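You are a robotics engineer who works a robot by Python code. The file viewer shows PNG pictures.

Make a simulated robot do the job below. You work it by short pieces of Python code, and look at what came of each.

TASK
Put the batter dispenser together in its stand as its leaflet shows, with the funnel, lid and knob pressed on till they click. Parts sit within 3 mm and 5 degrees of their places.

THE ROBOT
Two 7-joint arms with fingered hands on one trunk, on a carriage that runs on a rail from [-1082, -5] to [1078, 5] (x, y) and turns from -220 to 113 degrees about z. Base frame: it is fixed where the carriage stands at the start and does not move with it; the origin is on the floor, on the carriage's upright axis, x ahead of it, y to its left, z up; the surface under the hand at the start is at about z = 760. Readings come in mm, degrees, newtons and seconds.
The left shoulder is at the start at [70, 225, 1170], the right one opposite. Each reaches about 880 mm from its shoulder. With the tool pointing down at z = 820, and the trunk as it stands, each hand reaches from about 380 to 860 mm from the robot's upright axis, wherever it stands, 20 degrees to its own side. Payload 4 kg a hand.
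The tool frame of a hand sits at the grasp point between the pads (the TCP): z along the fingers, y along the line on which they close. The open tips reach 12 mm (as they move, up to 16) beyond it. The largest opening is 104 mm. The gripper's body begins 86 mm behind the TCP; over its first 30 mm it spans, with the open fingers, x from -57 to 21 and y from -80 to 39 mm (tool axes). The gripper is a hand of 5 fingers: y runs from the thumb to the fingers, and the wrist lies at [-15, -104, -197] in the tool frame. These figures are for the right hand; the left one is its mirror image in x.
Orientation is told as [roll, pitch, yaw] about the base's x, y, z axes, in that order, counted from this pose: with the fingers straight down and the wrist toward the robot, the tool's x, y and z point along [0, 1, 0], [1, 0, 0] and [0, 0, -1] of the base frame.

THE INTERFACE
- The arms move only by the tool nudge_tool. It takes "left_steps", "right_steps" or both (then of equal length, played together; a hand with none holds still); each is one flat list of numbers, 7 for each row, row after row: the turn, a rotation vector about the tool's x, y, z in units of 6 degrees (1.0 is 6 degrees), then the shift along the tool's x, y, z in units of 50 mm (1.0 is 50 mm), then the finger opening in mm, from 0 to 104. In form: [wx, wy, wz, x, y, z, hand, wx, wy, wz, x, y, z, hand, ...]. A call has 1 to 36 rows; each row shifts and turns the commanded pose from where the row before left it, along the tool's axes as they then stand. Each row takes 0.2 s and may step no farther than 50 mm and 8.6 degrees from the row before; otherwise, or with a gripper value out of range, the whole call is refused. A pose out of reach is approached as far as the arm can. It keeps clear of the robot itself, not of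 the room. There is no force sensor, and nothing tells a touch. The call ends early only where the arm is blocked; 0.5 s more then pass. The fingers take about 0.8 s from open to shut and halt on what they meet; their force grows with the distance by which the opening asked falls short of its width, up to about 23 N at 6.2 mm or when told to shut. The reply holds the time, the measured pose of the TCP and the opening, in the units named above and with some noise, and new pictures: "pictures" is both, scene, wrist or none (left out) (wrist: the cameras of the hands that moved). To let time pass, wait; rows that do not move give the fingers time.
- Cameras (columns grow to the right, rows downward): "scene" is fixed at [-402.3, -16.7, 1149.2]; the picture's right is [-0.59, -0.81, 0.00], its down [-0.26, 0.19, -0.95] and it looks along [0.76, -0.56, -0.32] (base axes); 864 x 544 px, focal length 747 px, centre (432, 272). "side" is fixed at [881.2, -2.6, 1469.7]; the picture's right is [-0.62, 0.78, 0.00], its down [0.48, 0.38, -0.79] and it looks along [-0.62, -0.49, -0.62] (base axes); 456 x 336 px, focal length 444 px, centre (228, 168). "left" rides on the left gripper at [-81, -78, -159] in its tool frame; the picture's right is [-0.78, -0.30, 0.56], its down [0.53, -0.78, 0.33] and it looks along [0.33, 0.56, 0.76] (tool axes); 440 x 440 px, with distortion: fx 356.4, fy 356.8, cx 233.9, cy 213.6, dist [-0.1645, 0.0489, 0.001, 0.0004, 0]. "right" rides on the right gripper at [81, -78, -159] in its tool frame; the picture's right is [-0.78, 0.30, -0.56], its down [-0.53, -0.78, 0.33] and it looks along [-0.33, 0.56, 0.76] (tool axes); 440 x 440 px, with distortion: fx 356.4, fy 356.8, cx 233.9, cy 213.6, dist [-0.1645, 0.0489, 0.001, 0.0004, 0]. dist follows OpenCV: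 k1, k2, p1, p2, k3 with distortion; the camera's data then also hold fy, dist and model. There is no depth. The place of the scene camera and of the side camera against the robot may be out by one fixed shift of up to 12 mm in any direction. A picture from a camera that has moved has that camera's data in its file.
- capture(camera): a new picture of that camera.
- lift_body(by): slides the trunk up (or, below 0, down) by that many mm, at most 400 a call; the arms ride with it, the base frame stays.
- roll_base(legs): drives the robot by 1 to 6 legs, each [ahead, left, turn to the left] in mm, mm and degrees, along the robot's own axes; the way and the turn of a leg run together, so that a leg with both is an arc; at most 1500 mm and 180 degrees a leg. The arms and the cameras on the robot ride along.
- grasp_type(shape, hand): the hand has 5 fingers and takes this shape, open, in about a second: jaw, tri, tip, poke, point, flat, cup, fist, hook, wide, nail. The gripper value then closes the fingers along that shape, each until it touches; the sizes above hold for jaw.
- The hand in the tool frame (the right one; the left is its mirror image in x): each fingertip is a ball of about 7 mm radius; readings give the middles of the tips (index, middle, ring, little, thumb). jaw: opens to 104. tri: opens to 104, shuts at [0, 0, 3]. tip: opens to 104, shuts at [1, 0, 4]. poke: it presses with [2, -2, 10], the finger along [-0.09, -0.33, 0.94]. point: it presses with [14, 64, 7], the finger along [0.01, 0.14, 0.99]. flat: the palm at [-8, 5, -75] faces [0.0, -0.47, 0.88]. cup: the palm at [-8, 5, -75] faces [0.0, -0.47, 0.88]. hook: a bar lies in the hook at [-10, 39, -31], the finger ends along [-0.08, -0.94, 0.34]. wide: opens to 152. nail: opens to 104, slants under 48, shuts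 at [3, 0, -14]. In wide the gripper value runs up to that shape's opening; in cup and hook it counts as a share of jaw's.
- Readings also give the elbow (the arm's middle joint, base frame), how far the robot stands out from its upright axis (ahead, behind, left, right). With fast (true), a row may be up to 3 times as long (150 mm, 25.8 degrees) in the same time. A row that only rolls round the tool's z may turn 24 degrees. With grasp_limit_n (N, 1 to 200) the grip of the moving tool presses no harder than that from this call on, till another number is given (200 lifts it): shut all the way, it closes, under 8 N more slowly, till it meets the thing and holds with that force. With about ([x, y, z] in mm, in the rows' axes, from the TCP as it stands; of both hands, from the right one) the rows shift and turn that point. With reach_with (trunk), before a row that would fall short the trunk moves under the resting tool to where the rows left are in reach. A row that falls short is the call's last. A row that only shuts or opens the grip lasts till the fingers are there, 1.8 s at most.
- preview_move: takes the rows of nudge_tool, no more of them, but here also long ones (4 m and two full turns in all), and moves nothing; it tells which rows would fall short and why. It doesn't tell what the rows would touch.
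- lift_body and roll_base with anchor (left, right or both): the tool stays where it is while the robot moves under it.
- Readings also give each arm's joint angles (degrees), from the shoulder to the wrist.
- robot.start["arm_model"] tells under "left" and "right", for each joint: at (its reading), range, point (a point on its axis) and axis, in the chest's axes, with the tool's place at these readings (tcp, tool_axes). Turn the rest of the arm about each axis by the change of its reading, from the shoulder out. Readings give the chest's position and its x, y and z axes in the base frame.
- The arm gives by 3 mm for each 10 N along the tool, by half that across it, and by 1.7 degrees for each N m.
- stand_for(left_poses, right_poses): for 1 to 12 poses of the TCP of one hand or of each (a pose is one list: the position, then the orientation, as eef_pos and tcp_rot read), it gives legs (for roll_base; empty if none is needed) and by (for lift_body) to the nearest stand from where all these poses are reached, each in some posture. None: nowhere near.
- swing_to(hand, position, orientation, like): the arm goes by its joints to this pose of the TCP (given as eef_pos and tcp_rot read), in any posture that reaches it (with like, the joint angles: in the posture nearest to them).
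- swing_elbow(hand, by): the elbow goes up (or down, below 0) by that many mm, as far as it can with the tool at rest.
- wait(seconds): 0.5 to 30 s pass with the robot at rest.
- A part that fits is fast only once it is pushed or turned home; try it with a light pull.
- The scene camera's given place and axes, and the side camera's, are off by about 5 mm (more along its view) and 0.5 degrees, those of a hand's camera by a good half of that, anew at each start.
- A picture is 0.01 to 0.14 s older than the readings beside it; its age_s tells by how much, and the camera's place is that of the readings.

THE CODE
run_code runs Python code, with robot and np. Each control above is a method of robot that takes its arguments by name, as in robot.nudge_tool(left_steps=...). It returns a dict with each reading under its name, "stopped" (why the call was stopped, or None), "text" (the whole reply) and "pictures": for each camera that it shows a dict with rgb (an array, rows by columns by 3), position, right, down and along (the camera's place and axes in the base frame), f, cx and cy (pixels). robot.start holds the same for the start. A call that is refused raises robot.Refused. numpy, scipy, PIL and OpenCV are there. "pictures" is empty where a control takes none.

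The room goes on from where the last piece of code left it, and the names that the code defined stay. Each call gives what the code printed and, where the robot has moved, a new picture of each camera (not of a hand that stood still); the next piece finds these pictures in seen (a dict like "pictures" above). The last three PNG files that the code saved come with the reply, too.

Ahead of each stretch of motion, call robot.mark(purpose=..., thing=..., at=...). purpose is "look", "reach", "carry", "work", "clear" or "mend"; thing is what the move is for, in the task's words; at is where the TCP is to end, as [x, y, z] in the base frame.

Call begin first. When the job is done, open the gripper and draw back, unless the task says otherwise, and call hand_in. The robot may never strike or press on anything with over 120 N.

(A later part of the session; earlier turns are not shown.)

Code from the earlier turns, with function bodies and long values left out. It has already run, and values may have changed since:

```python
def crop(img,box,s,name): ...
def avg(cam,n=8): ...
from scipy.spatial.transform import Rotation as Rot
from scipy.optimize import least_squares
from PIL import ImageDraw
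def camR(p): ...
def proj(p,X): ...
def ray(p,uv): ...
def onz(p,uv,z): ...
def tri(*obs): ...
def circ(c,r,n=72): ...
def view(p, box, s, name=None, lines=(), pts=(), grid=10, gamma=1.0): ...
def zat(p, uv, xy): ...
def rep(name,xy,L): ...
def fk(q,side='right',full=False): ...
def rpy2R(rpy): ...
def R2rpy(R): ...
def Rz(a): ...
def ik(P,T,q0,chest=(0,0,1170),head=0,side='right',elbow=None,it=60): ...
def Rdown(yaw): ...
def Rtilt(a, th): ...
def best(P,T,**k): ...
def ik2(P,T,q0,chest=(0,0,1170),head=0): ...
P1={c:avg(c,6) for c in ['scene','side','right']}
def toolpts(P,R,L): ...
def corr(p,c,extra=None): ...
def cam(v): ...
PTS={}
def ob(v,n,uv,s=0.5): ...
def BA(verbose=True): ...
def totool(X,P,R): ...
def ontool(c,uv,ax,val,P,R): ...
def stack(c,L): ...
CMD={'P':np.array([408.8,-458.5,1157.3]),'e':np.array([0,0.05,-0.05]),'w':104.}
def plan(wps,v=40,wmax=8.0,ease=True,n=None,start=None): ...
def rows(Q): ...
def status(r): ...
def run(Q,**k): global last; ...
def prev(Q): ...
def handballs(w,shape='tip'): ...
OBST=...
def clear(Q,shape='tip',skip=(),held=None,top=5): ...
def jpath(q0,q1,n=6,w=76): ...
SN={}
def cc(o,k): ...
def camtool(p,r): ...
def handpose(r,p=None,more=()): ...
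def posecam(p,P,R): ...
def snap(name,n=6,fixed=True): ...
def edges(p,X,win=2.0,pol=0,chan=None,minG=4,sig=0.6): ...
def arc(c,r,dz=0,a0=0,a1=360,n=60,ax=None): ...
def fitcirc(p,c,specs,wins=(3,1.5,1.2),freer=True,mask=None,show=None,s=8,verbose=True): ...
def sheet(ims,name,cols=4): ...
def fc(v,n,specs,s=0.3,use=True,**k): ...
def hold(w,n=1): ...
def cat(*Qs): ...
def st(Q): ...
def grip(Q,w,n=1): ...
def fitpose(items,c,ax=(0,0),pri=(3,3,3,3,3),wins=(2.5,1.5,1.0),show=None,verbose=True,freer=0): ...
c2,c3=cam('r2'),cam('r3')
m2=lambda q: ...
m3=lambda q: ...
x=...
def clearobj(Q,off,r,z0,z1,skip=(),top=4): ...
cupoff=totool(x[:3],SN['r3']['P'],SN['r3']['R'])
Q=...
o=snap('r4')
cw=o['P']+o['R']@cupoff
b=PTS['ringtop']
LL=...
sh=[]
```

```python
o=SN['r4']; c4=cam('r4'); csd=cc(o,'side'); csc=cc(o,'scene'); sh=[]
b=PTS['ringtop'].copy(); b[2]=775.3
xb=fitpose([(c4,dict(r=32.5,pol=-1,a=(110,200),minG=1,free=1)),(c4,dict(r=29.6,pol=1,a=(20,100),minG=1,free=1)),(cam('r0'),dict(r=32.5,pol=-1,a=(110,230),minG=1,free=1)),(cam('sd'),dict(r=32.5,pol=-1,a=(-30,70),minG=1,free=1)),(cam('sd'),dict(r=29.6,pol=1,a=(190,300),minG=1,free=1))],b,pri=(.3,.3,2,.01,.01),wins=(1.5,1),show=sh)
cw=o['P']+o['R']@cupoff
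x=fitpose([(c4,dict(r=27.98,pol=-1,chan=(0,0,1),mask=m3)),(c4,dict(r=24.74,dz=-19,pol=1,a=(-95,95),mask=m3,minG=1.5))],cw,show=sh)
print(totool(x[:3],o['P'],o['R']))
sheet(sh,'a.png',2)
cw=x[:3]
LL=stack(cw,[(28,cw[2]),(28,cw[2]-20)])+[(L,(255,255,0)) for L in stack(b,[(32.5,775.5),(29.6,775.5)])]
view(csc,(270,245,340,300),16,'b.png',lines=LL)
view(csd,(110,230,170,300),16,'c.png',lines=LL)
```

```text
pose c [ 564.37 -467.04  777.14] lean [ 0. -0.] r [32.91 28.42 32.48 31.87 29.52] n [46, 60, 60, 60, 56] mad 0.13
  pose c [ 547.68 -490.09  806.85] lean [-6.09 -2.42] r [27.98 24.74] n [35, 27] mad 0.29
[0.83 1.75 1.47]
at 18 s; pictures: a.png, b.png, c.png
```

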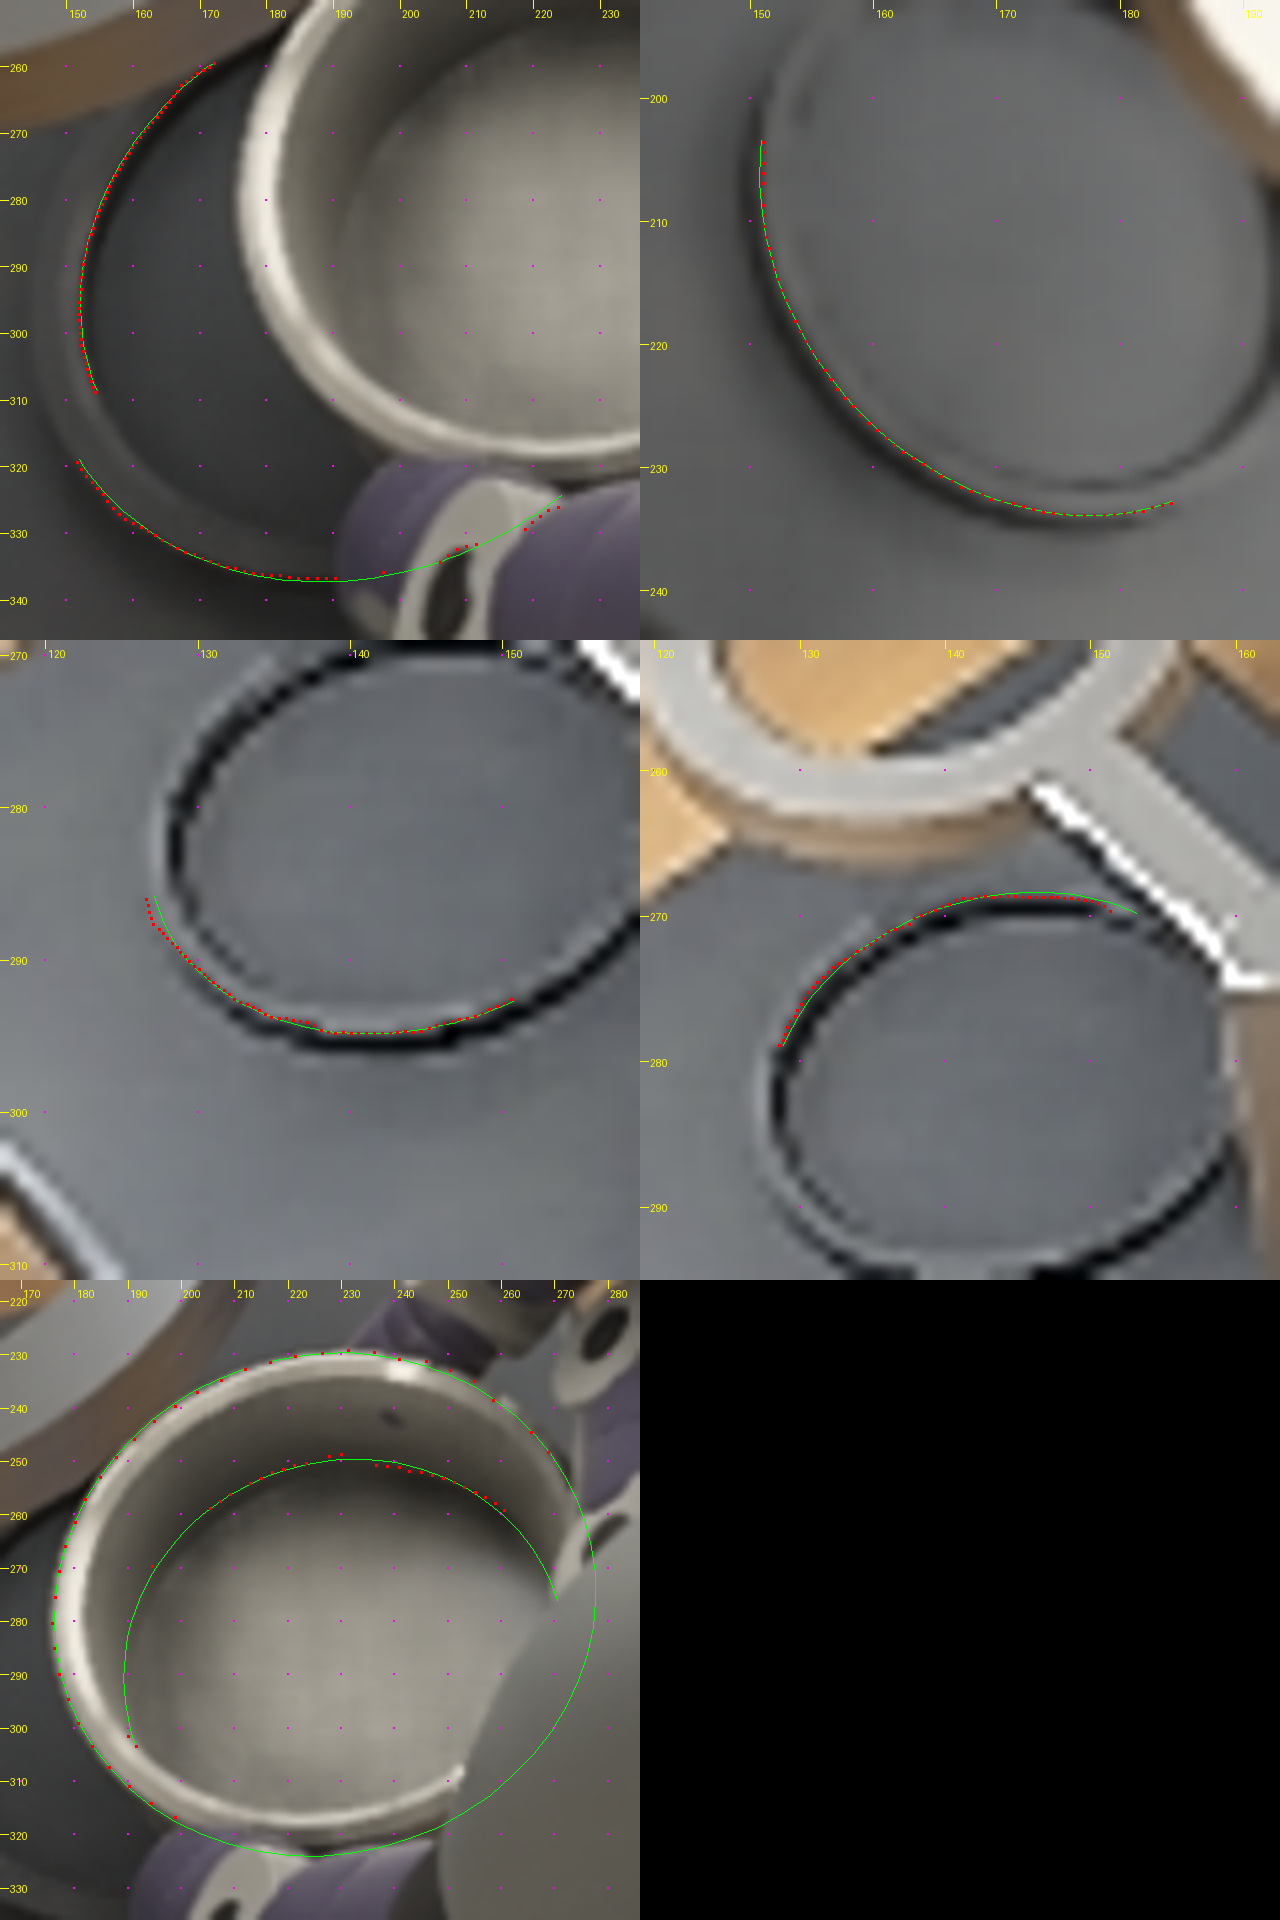

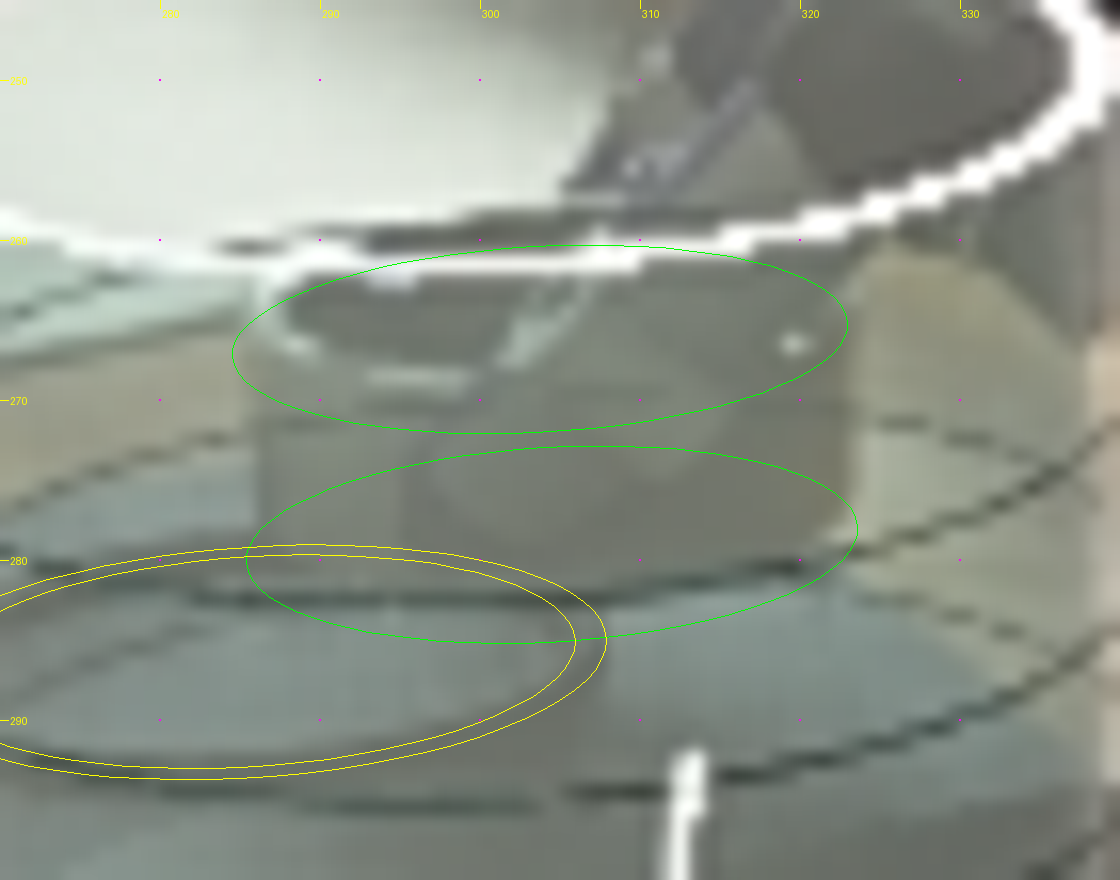

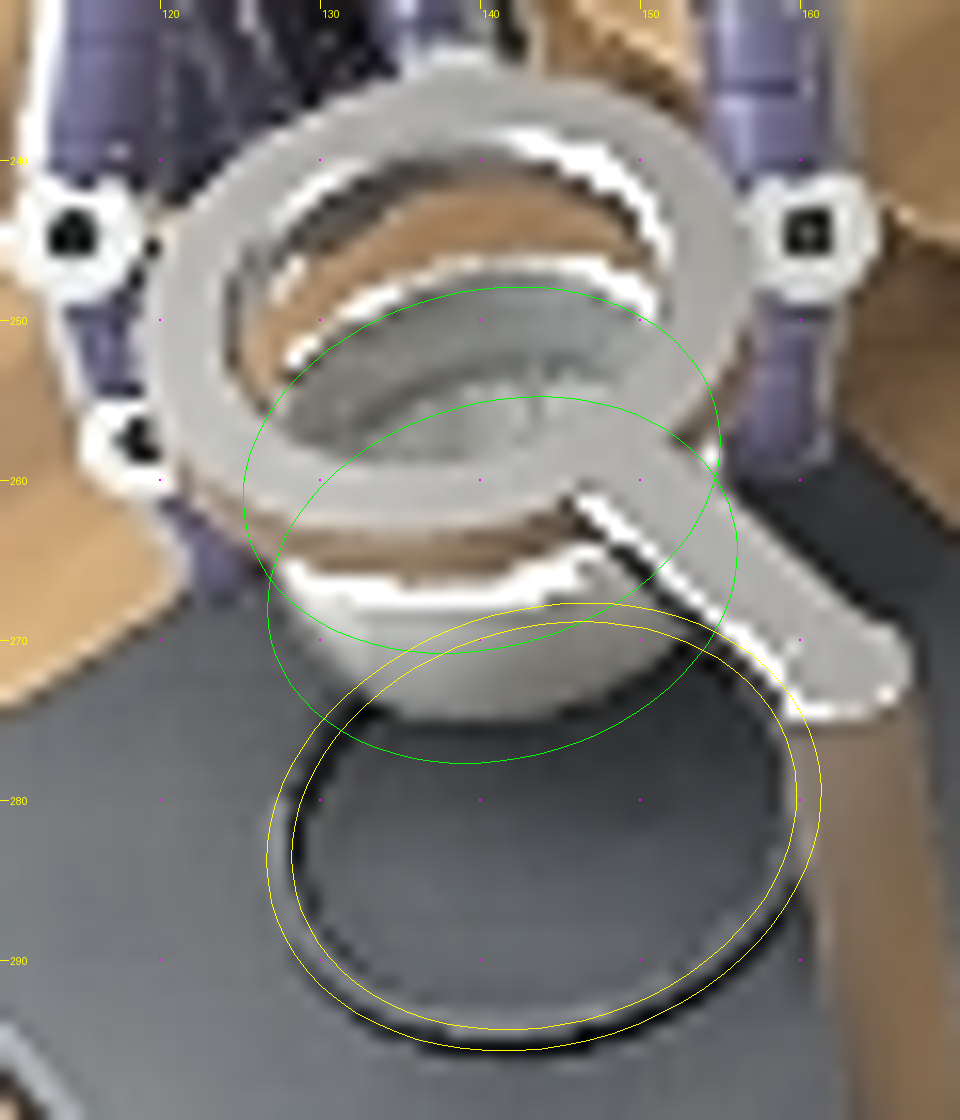

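```python
sh=[]
x=fitpose([(c4,dict(r=27.5,pol=-1,chan=(0,0,1),mask=m3,free=1))],[547,-489.5,811.0],pri=(3,3,.01,.01,.01),show=sh)
cw=x[:3]; print(cw-o['P'],totool(cw,o['P'],o['R']))
LL=stack(cw,[(27.4,cw[2]),(27.4,cw[2]-20)])+[(L,(255,255,0)) for L in stack(xb,[(32.3,777),(29.5,777)])]
sh+= [view(csc,(275,245,335,305),10.6,None,lines=LL), view(csd,(110,235,170,295),10.6,None,lines=LL)]
sheet(sh,'a.png',3)
```

```text
pose c [ 547.13 -489.8   811.  ] lean [0. 0.] r [27.17] n [38] mad 0.13
[1.82 0.61 3.72] [ 3.76  1.13 -1.46]
at 18 s; pictures: a.png
```

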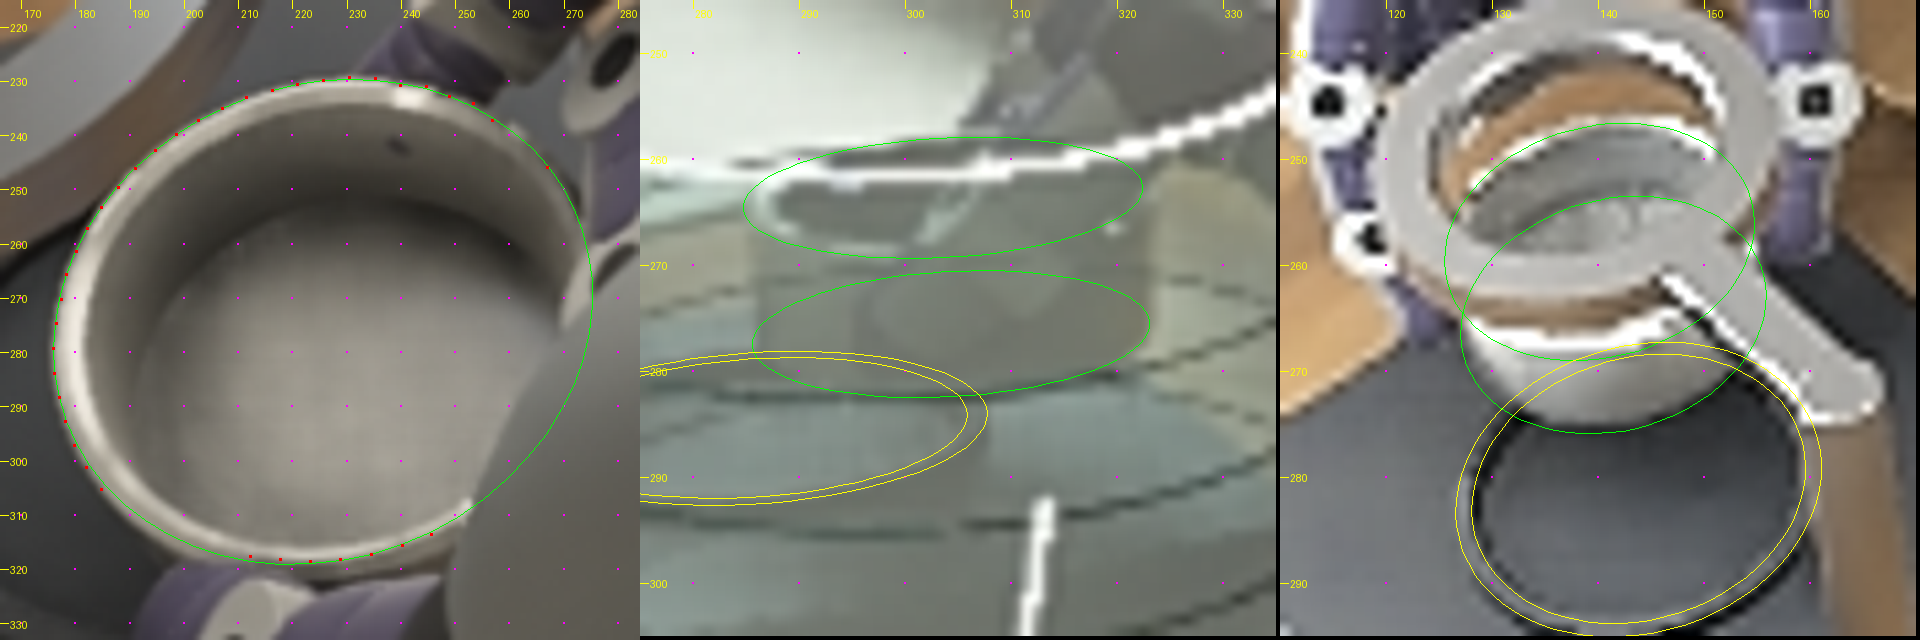

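```python
T=CMD['P']+np.array([17.45,23.2,-16.3]); e=CMD['e']
Q=cat(plan([(T+[-3,-4,8.5],e,0),(T+[0,0,6],e,0)],v=12,ease=False))
Q=cat(Q,plan([(T,e,0)],v=3,ease=False,start=st(Q)))
clear(Q,held=50); print(Q[:,:3])
robot.mark(purpose='carry',thing='drip cup',at=[563,-467,791])
r=run(Q)
o=snap('r5'); sh=[]
x=fitpose([(cam('r5'),dict(r=27.17,pol=-1,chan=(0,0,1),mask=m3))],o['P']+[1.82,.61,3.72],pri=(3,3,.01,.01,.01))
cw=xb[:3]+[0,0,18]
LL=stack(cw,[(27.4,cw[2]),(27.4,cw[2]-20)])+[(L,(255,255,0)) for L in stack(xb,[(32.3,777),(29.5,777)])]
sheet([view(cc(o,'scene'),(255,255,315,315),10.6,None,lines=LL), view(cc(o,'side'),(115,245,175,305),10.6,None,lines=LL),view(cam('r5'),(160,210,300,350),4.55,None,lines=LL,gamma=.7)],'a.png',3)
```

```text
clear [('sbase', (4.7, 4)), ('sring', (7.3, 2)), ('table', (17.7, 4)), ('funnel', (37.9, 4)), ('spost', (43.7, 2))]
[[ 554.   -482.04  803.43]
 [ 559.83 -474.29  799.97]
 [ 565.45 -466.8   795.7 ]
 [ 565.45 -466.8   792.7 ]
 [ 565.45 -466.8   789.7 ]]
t 18.9 stopped None pos [564.9, -465.9, 791.6] rot [46.1, 0.0, -35.1] err [-0.55  0.9   1.9 ] w 48.1 q [28.9, 57.3, -71.6, 56.8, 42.5, 14.8, 92.3] chest [-0.3, 0.7, 1320.2]
   tips [[-0.1, 31.1, 3.8], [-9.4, -2.2, -59.8], [-25.2, -4.7, -65.2], [-37.3, -6.0, -70.0], [0.2, -32.1, 3.3]]
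r5 hand [ 564.93 -466.09  791.63] [ 46.09   0.05 -35.1 ] minus cmd [-0.52  0.71  1.93]
  pose c [ 567.19 -465.21  795.35] lean [ 0. -0.] r [27.17] n [15] mad 0.20
at 19 s; pictures: scene, right, side, a.png
```

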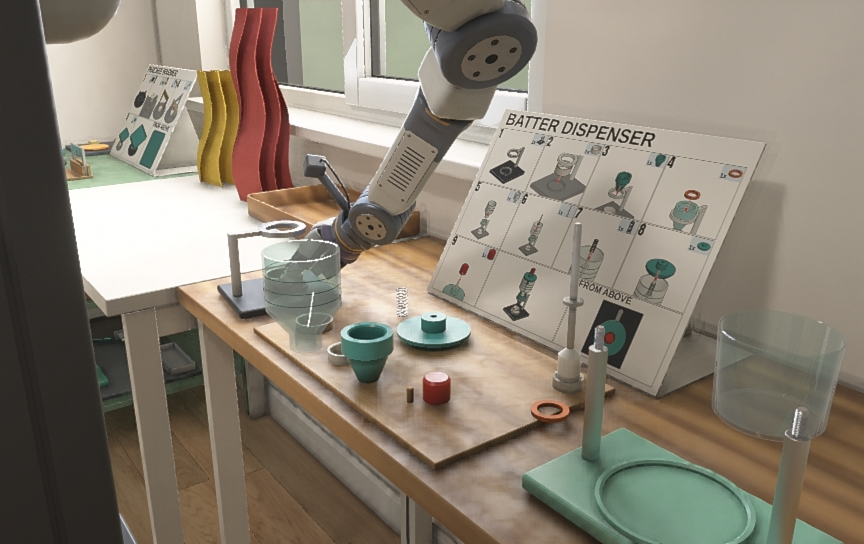

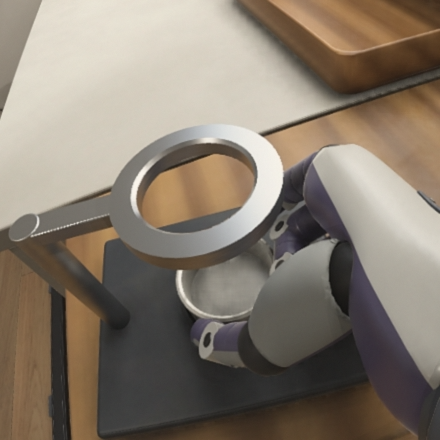

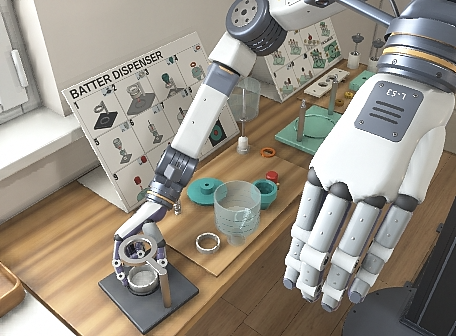

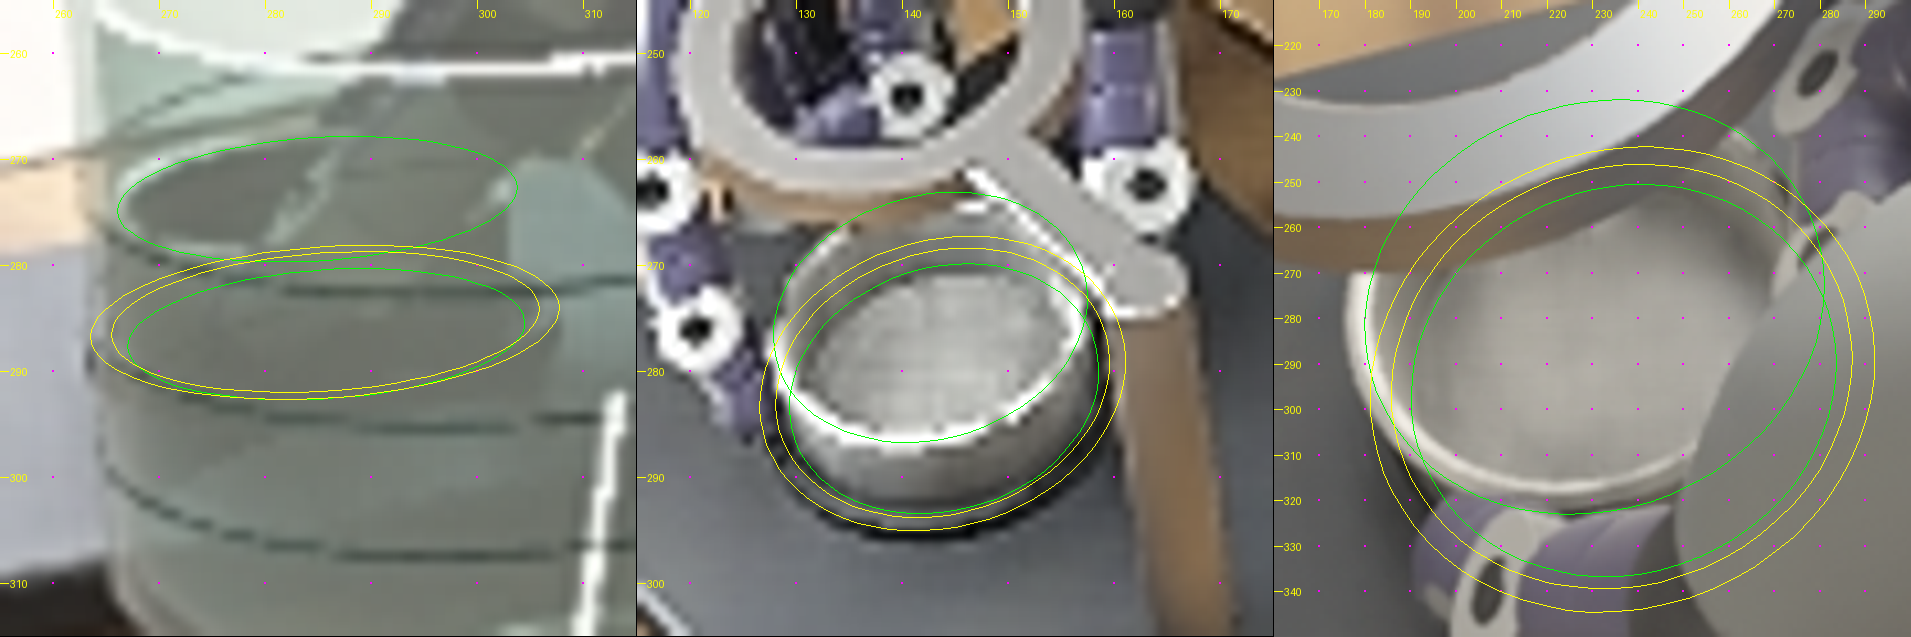

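```python
sh=[]
uv,rr,C=fitcirc(cam('r5'),PTS['ringtop'],[dict(r=34,minG=2,a=(-60,200))],wins=(3,1.5,1),show=sh); print('ring seen at',C,'offset',C-PTS['ringtop'])
x=fitpose([(cam('r5'),dict(r=34,minG=2,a=(-60,200)))],PTS['ringtop'],pri=(3,3,3,.01,.01))
x=fitpose([(cam('r4'),dict(r=34,minG=2,a=(-60,200)))],PTS['ringtop'],pri=(3,3,3,.01,.01))
uv,rr,C=fitcirc(cc(o,'side'),PTS['ringtop'],[dict(r=33.8,a=(-40,60)),dict(r=23.9,a=(0,120))],wins=(1.2,1),show=sh,freer=False); print(C-PTS['ringtop'])
print(np.abs(o['scene']['rgb'][225:320,215:258].astype(float)-P1['scene']['rgb'][225:320,215:258]).mean())
sheet(sh,'a.png')
view(cam('r5'),(150,240,250,350),11,'b.png',gamma=.5)
```

```text
fit uv [192.74 180.67] r [33.87] n [55] mad 0.08 C [ 564.53 -466.83  867.27]
ring seen at [ 564.53 -466.83  867.27] offset [0.24 0.09 0.26]
  pose c [ 564.9  -466.8   866.93] lean [0. 0.] r [34.] n [55] mad 0.09
  pose c [ 564.94 -466.77  866.49] lean [ 0. -0.] r [34.] n [56] mad 0.09
  fit uv [137.85 248.56] r [33.8 23.9] n [60, 58] mad 0.11 C [ 564.28 -466.97  867.05]
[-0.01 -0.05  0.04]
1.4764585883312933
at 19 s; pictures: a.png, b.png
```

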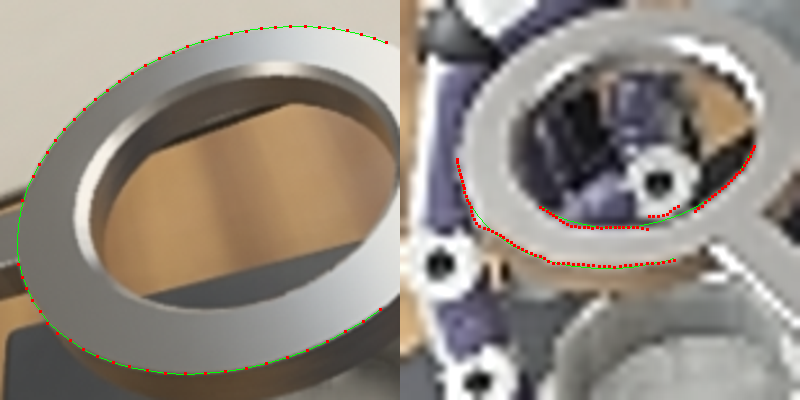

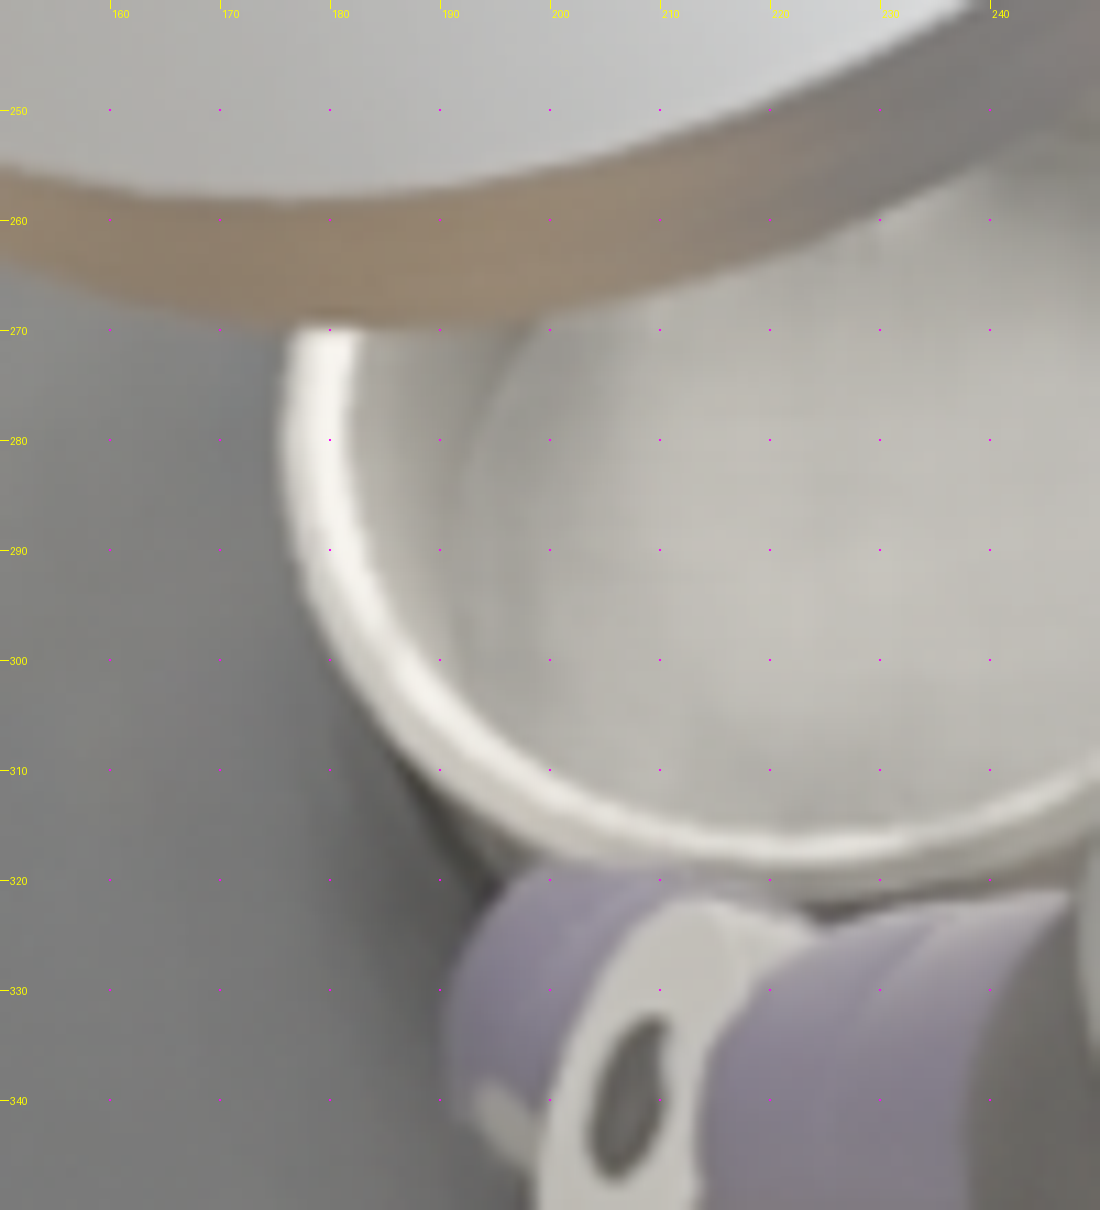

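```python
T=CMD['P']+np.array([-1.9,-1.2,-1.2]); e=CMD['e']
Q=np.array([np.r_[T+[0,0,1],e,0],np.r_[T,e,0],np.r_[T,e,0]])
r=run(Q)
robot.mark(purpose='clear',thing='drip cup',at=list(T))
r=run(hold(70))
o=snap('r6')
sheet([view(cc(o,'scene'),(255,255,315,315),10.6,None,lines=LL), view(cc(o,'side'),(115,245,175,305),10.6,None,lines=LL),view(cam('r6'),(160,210,300,350),4.55,None,lines=LL,gamma=.7)],'a.png',3)
```

```text
t 19.6 stopped None pos [562.8, -468.4, 790.7] rot [46.0, 0.0, -35.1] err [-0.75 -0.4   2.2 ] w 48.1 q [28.7, 57.3, -71.7, 56.5, 42.5, 15.2, 92.4] chest [-0.7, 1.1, 1320.3]
   tips [[-0.1, 31.1, 3.8], [-9.4, -2.2, -59.8], [-25.2, -4.7, -65.2], [-37.3, -6.0, -70.0], [0.2, -32.1, 3.3]]
t 20.9 stopped None pos [563.1, -467.8, 789.7] rot [46.0, 0.1, -35.1] err [-0.45  0.2   1.2 ] w 69.5 q [28.7, 57.3, -71.7, 56.4, 42.4, 15.2, 92.4] chest [-0.4, 0.7, 1320.2]
   tips [[0.4, 41.9, 4.1], [-8.6, -4.2, -48.6], [-25.3, -7.3, -57.9], [-37.8, -7.7, -62.9], [-0.3, -43.5, 2.9]]
r6 hand [ 563.   -468.23  789.72] [ 45.98   0.09 -35.12] minus cmd [-0.55 -0.23  1.22]
at 21 s; pictures: scene, right, side, a.png
```

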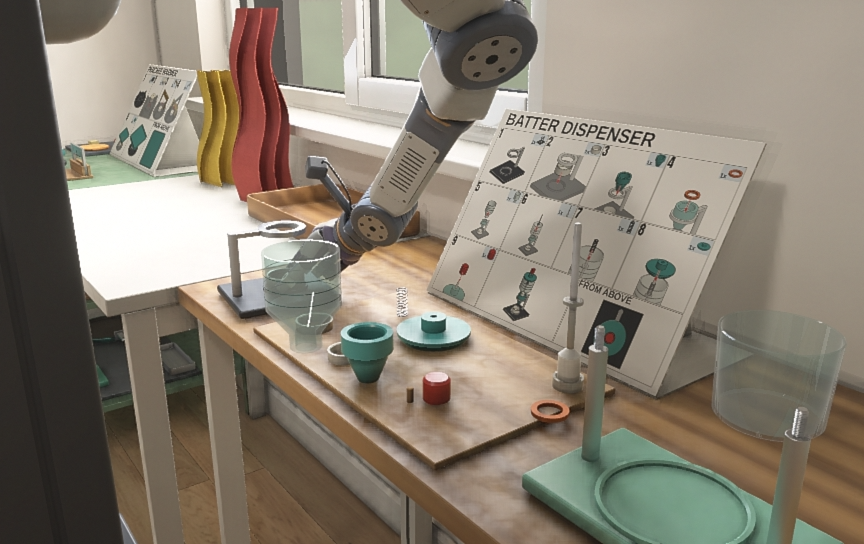

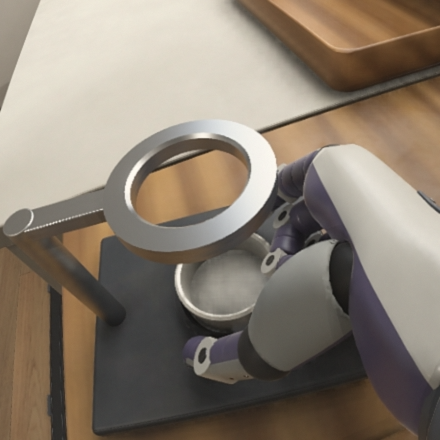

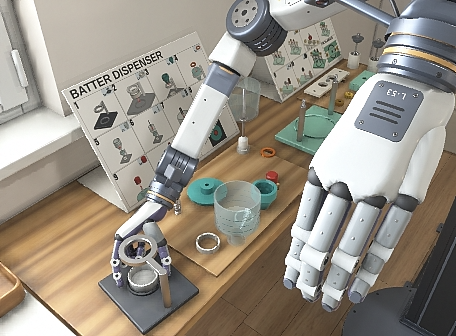

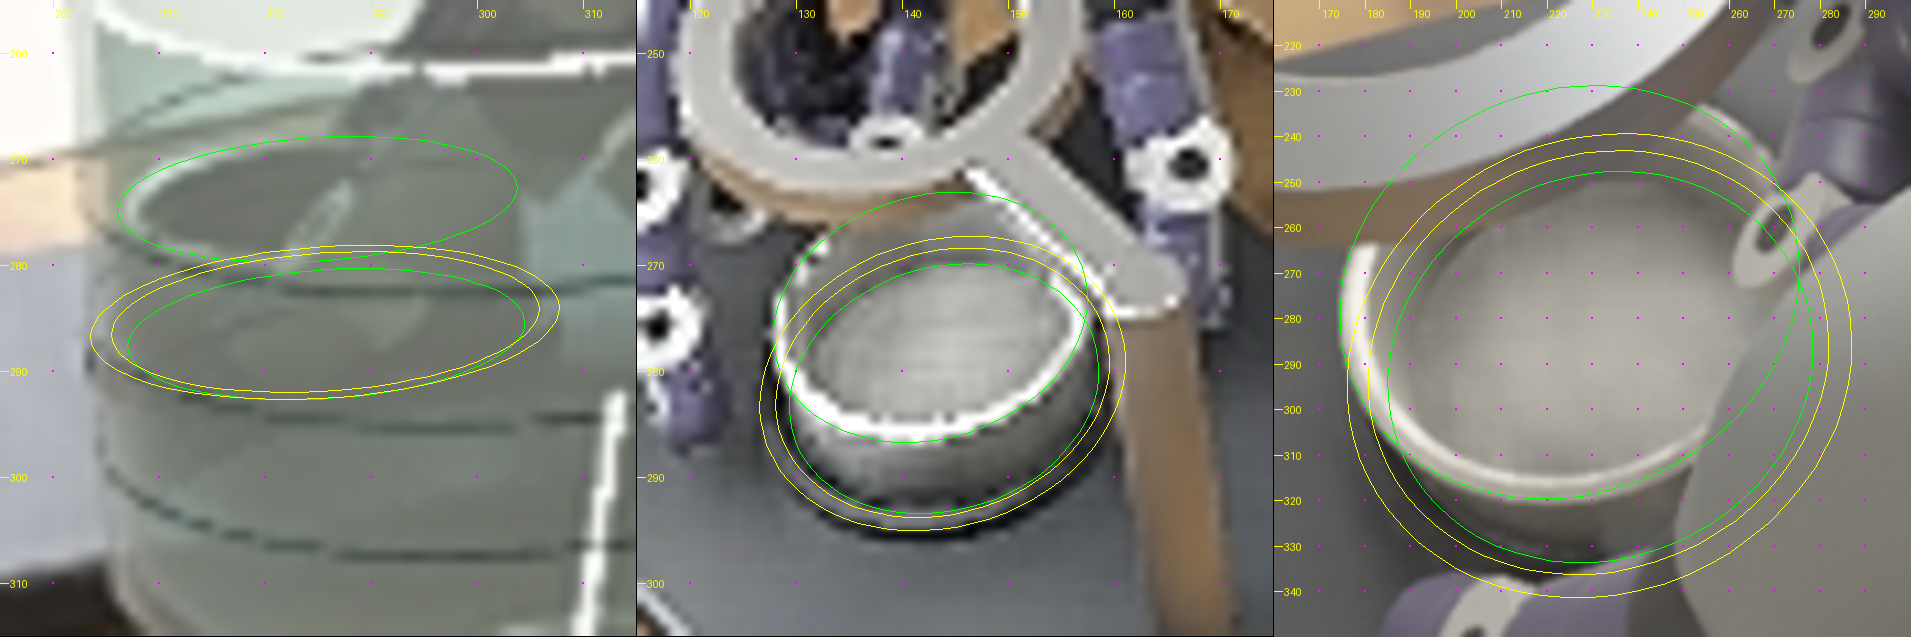

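```python
OBST['cup']=(564.3,-467,28,773,795)
AX=np.array([564.4,-466.9])
for yaw in (-35,-55):
    Q=plan([((540,-501,812),(46,0,-35),72),((470,-545,890),(35,0,-40),76),((330,-490,935),(12,0,(yaw-40)/2),80),((247,-414.6,865),(0,0,yaw),80)],v=42)
    clear(Q,top=7); 
    more=[((247,-414.6,816),(0,0,yaw),50),((270,-450,950),(0,0,yaw),50),((564,-467,960),(0,0,yaw),50),((564,-467,880),(0,0,yaw),50),((540,-467,960),(0,0,yaw),50),((250,-480,950),(0,0,(yaw-115)/2),50),((69,-522,850),(0,0,-115),50),((69,-522,772),(0,0,-115),50)]
    prev(Q); prev(cat(Q,np.array([np.r_[a,b,c] for a,b,c in more])))
```

```text
clear [('cup', (6.3, 0)), ('sbase', (10.0, 0)), ('sring', (21.1, 0)), ('table', (23.0, 0)), ('nozzle', (31.3, 12)), ('funnel', (33.2, 12)), ('spring', (52.5, 0))]
13 rows: every row is in reach
right fingertips at the last pose, as now bent (base frame): [[281.0, -439.0, 862.0], [238.0, -420.0, 914.0], [227.0, -431.0, 924.0], [219.0, -440.0, 929.0], [212.0, -390.0, 863.0]]
21 rows: every row is in reach
right fingertips at the last pose, as now bent (base frame): [[51.0, -560.0, 769.0], [62.0, -515.0, 821.0], [49.0, -505.0, 831.0], [39.0, -499.0, 836.0], [87.0, -483.0, 770.0]]
clear [('cup', (6.3, 0)), ('sbase', (10.0, 0)), ('sring', (21.1, 0)), ('table', (23.0, 0)), ('nozzle', (31.5, 12)), ('funnel', (43.2, 7)), ('spring', (52.5, 0))]
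13 rows: every row is in reach
right fingertips at the last pose, as now bent (base frame): [[271.0, -449.0, 862.0], [237.0, -417.0, 914.0], [222.0, -423.0, 924.0], [212.0, -429.0, 929.0], [222.0, -379.0, 863.0]]
21 rows: every row is in reach
right fingertips at the last pose, as now bent (base frame): [[51.0, -560.0, 769.0], [62.0, -515.0, 821.0], [49.0, -505.0, 831.0], [39.0, -499.0, 836.0], [87.0, -483.0, 770.0]]
at 21 s; pictures: scene, side
```

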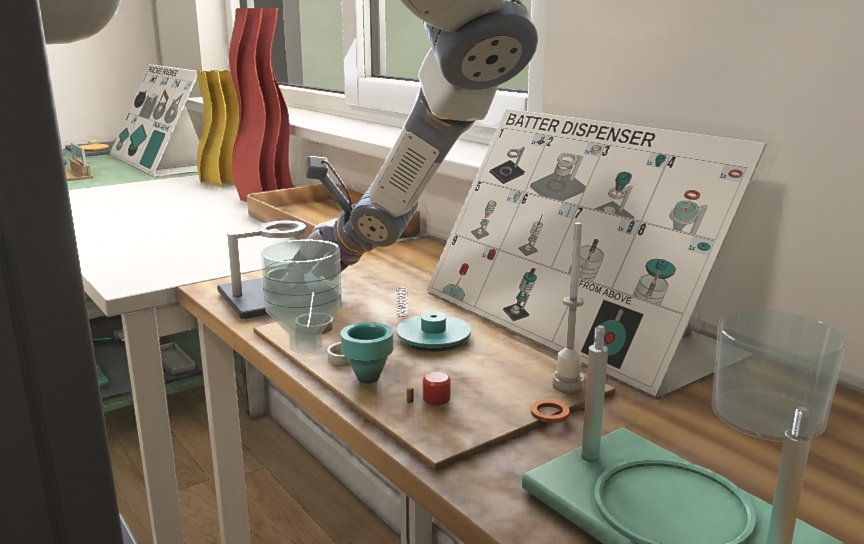

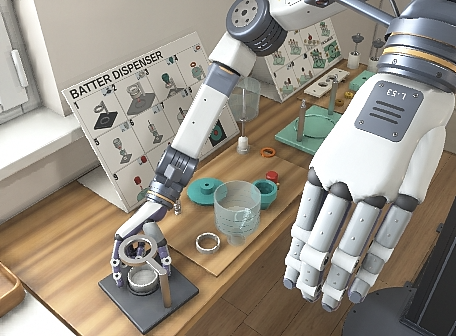

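```python
def dense(Q,k=4):
    A=np.r_[[np.r_[CMD['P'],CMD['e'],CMD['w']]],Q]; t=np.arange(1,len(Q)*k+1)/k
    return np.stack([np.interp(t,np.arange(len(A)),A[:,j]) for j in range(7)],1)
yaw=-40
Q=plan([((540,-501,812),(46,0,-35),72),((465,-548,890),(35,0,-38),76),((320,-500,935),(12,0,yaw),80),((247.3,-415,860),(0,0,yaw),80)],v=40)
clear(dense(Q),top=7); pv=prev(Q)
if 'every row' in pv['text']:
    robot.mark(purpose='reach',thing='nozzle',at=[247,-415,818])
    r=run(Q); o=snap('r7'); sh=[]
    fc('r7','noztop',[dict(r=29,pol=-1),dict(r=21.7,pol=1)],use=False)
    view(cam('r7'),(0,0,440,440),3,'a.png',pts=list(PTS.values()),grid=20); sheet(sh,'b.png')
```

```text
clear [('cup', (-0.1, 0)), ('sbase', (5.1, 0)), ('sring', (13.1, 0)), ('table', (18.1, 0)), ('nozzle', (27.1, 55)), ('funnel', (35.5, 55)), ('spost', (49.6, 0))]
14 rows: right hand would fall short: row 13 (row 13: joint 1, 5 at its end (1 is at the shoulder); short by 28.0 mm and 2.0 degrees; another posture of the arm reaches the last pose; with reach_with the robot looks for a place from which the rows are in reach)
right fingertips at the last pose, as now bent (base frame): [[279.0, -442.0, 857.0], [238.0, -419.0, 909.0], [226.0, -429.0, 919.0], [217.0, -438.0, 924.0], [214.0, -387.0, 858.0]]
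at 21 s; pictures: scene, side
```

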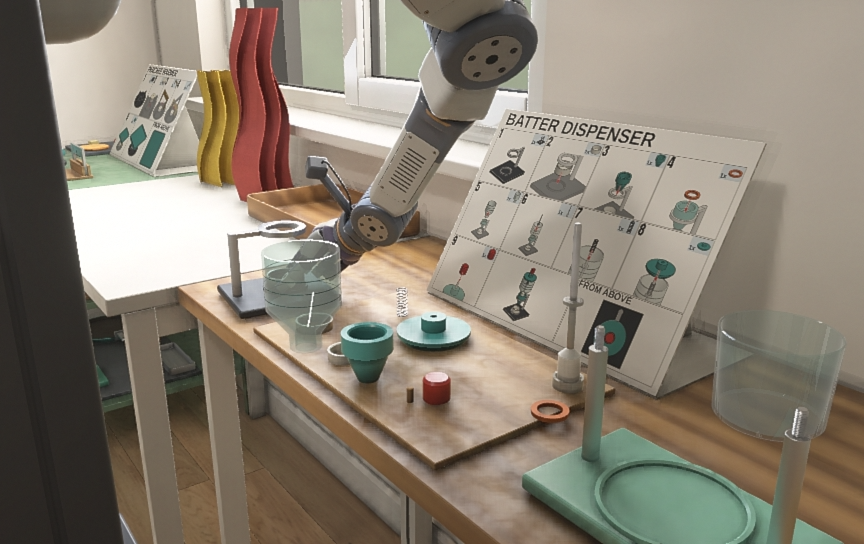

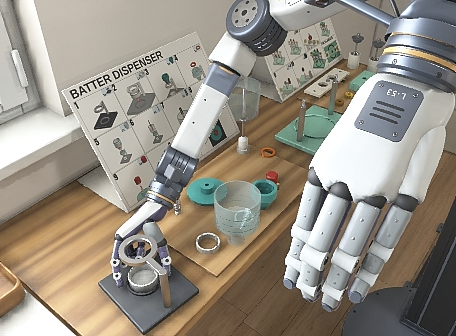

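```python
CH=np.array([0,0,1320.])
def postures(P,R,sw=(-40,-20,0,20,40)):
    # analytic-ish: elbow on its circle; swivel 0 = elbow as far out (-y) as it goes, + = higher
    W=np.array(P)+R@np.array([-15,-104,-197.]); Sh=CH+[70,-225,0]; d=W-Sh; D=np.linalg.norm(d); d/=D
    a=(340.6**2-320.7**2+D*D)/(2*D); h=np.sqrt(max(340.6**2-a*a,0)); u=np.array([0,-1.,0]); u-=d*(u@d); u/=np.linalg.norm(u); v=np.cross(d,u); v*=np.sign(v[2]); out=[]
    for s in sw:
        E=Sh+a*d+h*(np.cos(np.radians(s))*u+np.sin(np.radians(s))*v)
        def f(q):
            p,t,pts,axs=fk(q,full=True); return np.r_[p+CH-P,300*Rot.from_matrix(R@t.T).as_rotvec(),0.2*(pts[3]+CH-E)]
        q=least_squares(f,[0,85,-70,110,90,40,0],max_nfev=40,method='lm').x; q=(q+180)%360-180
        if q[5]<0: q[4]+=180; q[5]*=-1; q[6]+=180
        q[4]=(q[4]+90)%360-90; q[6]=(q[6]+180)%360-180
        out.append(q.round().astype(int))
    return out
for nm,P in [('noz',(247,-415,830)),('fun',(366,-398,890)),('S890',(564,-467,890)),('S1050',(564,-467,1050)),('S1180',(564,-467,1180)),('knob',(163,-448,790)),('lid',(294,-541,790)),('rod',(101,-582,950)),('gas',(69,-522,780))]:
    for y in (0,-35,-70,-110):
        print(nm,y,*postures(P,Rdown(y),(-35,0,30)))
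```

```text
noz 0 [ -69   61   13  120  176   22 -115] [ 14  92 -90 120 138  36 -54] [-81 115 -12 120 133  55 -28]
noz -35 [-57  59  -1 126 168  55 -84] [ 16  85 -90 126 163  63 -47] [  88   63 -177  126  164   71  -19]
noz -70 [-38  56 -14 126 176  85 -62] [ 23  77 -90 126 187  84 -30] [  83   60 -161  126  196   79   -3]
noz -110 [-19  53 -22 120 196 108 -33] [ 34  71 -90 120 218  94  -5] [  84   57 -152  120  230   75   14]
fun 0 [ -41   60   10  122  210   42 -145] [ 42  90 -93 122 185  32 -94] [-58 115  -8 122 158  36 -46]
fun -35 [ -28   58   -5  127  189   70 -102] [ 41  82 -90 127 190  65 -68] [ 109   62 -171  127  188   61  -38]
fun -70 [ -8  53 -21 123 188 100 -74] [ 47  72 -90 123 206  90 -44] [  99   57 -154  123  216   76  -21]
fun -110 [  9  49 -31 113 203 121 -40] [ 54  64 -90 113 232 103 -15] [  95   52 -144  113  248   81   -2]
S890 0 [  17   57  -25   83  233   46 -170] [  59   69  -90   83  240   26 -148] [ -82  120   31   83  219    9 -103]
S890 -35 [  20   53  -29   88  204   63 -120] [ 60  65 -90  88 215  51 -95] [-83 124  35  88 218  38 -70]
S890 -70 [ 30  46 -37  82 196  87 -89] [ 62  56 -90  82 219  76 -68] [  91   49 -136   82  236   61  -53]
S890 -110 [ 44  38 -45  63 202 105 -59] [ 66  44 -90  63 234  93 -44] [  85   39 -129   63  259   78  -38]
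S1050 0 [  22   61  -10   96  237   69 -169] [  79   79  -90   96  252   45 -156] [ -45  116   15   96  266   23 -148]
S1050 -35 [-153  123  162  101  213   85 -128] [-100  106   90  101  230   66 -107] [-51 119  23 101 239  47 -91]
S1050 -70 [ 40  51 -30  95 203 106 -98] [ 81  64 -90  95 229  90 -76] [ 118   54 -144   95  247   71  -64]
S1050 -110 [ 53  43 -40  78 205 124 -66] [-98 128  90  78 240 109 -47] [ 108   46 -134   78  264   91  -41]
S1180 0 [-140  119  171   96  240   88 -170] [ -82  101   90   96  261   63 -161] [ -25  116   14   96  -79   40 -161]
S1180 -35 [-135  123  163  102  219  101 -134] [ -82  105   90  102  241   80 -117] [ -31  119   23  102  256   58 -107]
S1180 -70 [-124  129  150   96  206  120 -106] [-83 115  90  96 237 102 -85] [-45 126  36  96 257  81 -76]
S1180 -110 [-113  136  140   78  203  136  -75] [-84 127  90  78 243 121 -54] [-58 134  46  78 268 102 -49]
knob 0 [-105  118   -8  111  124   70  -16] [ -2  89 -90 111 115  44 -33] [-80  66   6 111 116  21 -53]
knob -35 [  70   60 -178  118  153   78   -3] [  0  84 -90 118 146  62 -31] [-70  64  -5 118 147  47 -58]
knob -70 [-56  57 -11 121 167  72 -51] [  7  79 -90 121 174  77 -19] [  69   61 -165  121  182   78    8]
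knob -110 [-39  56 -16 119 191  94 -28] [ 19  75 -90 119 207  83   1] [  74   60 -159  119  216   69   24]
lid 0 [-53  65   8  93 250   8 175] [ 20  88 -90  93 106  18 -16] [-87 111  -5  93 112  39  -1]
lid -35 [ 131  117 -177  102  182   34  -92] [ 21  86 -90 102 164  38 -44] [-88 114   0 102 157  46 -10]
lid -70 [145 120 173 104 187  64 -70] [-152   99   90  104  193   59  -39] [-91 116  11 104 194  53 -10]
lid -110 [-15  58 -18  98 202  90 -46] [ 36  74 -90  98 221  75 -23] [  85   61 -157   98  234   58   -6]
rod 0 [-79 123 -62 109 105  89  10] [-23 115 -90 109  86  60   8] [  27  121 -116  109   63   36   16]
rod -35 [-76 126 -60 121 127  83  27] [-20 117 -90 121 118  56  10] [  30  124 -118  121  117   32   -8]
rod -70 [-62 128 -59 130 152  64  37] [ -6 118 -90 130 158  50   2] [  43  125 -118  130  173   43  -35]
rod -110 [  75  127 -124  131  211   74  -43] [ 17 117 -90 131 211  57 -12] [-35 124 -59 131 201  44  20]
gas 0 [ 54  64 175  95 116  80  -2] [-17  87 -90  95  96  55 -10] [  91  112 -178   95   74   32   -7]
gas -35 [-126  118   -2  105  142   81   13] [-16  85 -90 105 128  61  -8] [ 94 114 179 105 122  41 -26]
gas -70 [  61   60 -179  112  168   75   28] [ -8  84 -90 112 159  66  -2] [-77  64  -4 112 157  56 -29]
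gas -110 [114 120 178 114 189  73 -24] [  3  84 -90 114 196  67   8] [  72   64 -175  114  199   59   35]
at 21 s; pictures: none, as the robot has not moved
```

```python
q_now=last['right_joint angles']
qa=ik2((520,-530,830),rpy2R((46,0,-35)),q_now,chest=CH)[0]; print(qa)
qb=ik2((247,-415,860),rpy2R((0,0,-35)),[16,85,-90,126,-17,-63,133],chest=CH)[0]; print(qb)
for a in jpath(qa,qb,6): print(a[0].round(),a[1].round())
def W(L): return np.array([np.r_[a,b,c] for a,b,c in L],float)
for wps in ([((540,-501,812),(46,0,-35),72),((495,-545,865),(30,0,-30),76),((430,-535,925),(8,0,-28),80),((320,-480,935),(0,0,-30),80),((247.3,-415,860),(0,0,-35),80)],
            [((540,-501,812),(46,0,-35),72),((480,-548,870),(30,0,-30),76),((330,-490,930),(3,0,-30),80),((247.3,-415,860),(0,0,-35),80)]):
    Q=plan(wps,v=40); clear(dense(Q)[4:],top=7); prev(Q)
    prev(cat(Q,W([((247,-415,830),(0,0,-35),80),((247,-415,830),(0,0,-75),80),((366,-398,890),(0,0,-75),80)])))
```

```text
[ 26.98  68.1  -73.67  61.36  38.98  20.7  100.  ]
[ -2.72  89.48 -69.68 131.09 -14.92 -63.1  130.87]
[ 456. -499.  787.] [ 35.   9. -34.]
[ 391. -476.  765.] [ 24.  14. -34.]
[ 335. -461.  763.] [ 14.  14. -35.]
[ 292. -448.  780.] [  6.  12. -35.]
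[ 263. -433.  813.] [  2.   7. -35.]
[ 247. -415.  860.] [ -0.   0. -35.]
clear [('cup', (8.6, 0)), ('sbase', (13.4, 0)), ('sring', (23.9, 0)), ('table', (26.4, 0)), ('nozzle', (27.1, 55)), ('funnel', (31.8, 48)), ('spring', (52.7, 0))]
15 rows: every row is in reach
right fingertips at the last pose, as now bent (base frame): [[282.0, -439.0, 857.0], [239.0, -420.0, 909.0], [227.0, -431.0, 919.0], [219.0, -441.0, 924.0], [212.0, -390.0, 858.0]]
18 rows: every row is in reach
right fingertips at the last pose, as now bent (base frame): [[377.0, -439.0, 887.0], [356.0, -396.0, 939.0], [340.0, -398.0, 949.0], [328.0, -400.0, 954.0], [355.0, -356.0, 888.0]]
clear [('cup', (8.2, 0)), ('sbase', (13.3, 0)), ('sring', (23.7, 0)), ('table', (26.3, 0)), ('nozzle', (27.1, 51)), ('funnel', (31.9, 49)), ('spring', (52.9, 0))]
14 rows: every row is in reach
right fingertips at the last pose, as now bent (base frame): [[282.0, -439.0, 857.0], [239.0, -420.0, 909.0], [227.0, -431.0, 919.0], [220.0, -440.0, 924.0], [212.0, -390.0, 858.0]]
17 rows: every row is in reach
right fingertips at the last pose, as now bent (base frame): [[377.0, -438.0, 887.0], [356.0, -396.0, 939.0], [340.0, -398.0, 949.0], [328.0, -400.0, 954.0], [355.0, -356.0, 888.0]]
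at 21 s; pictures: scene, side
```

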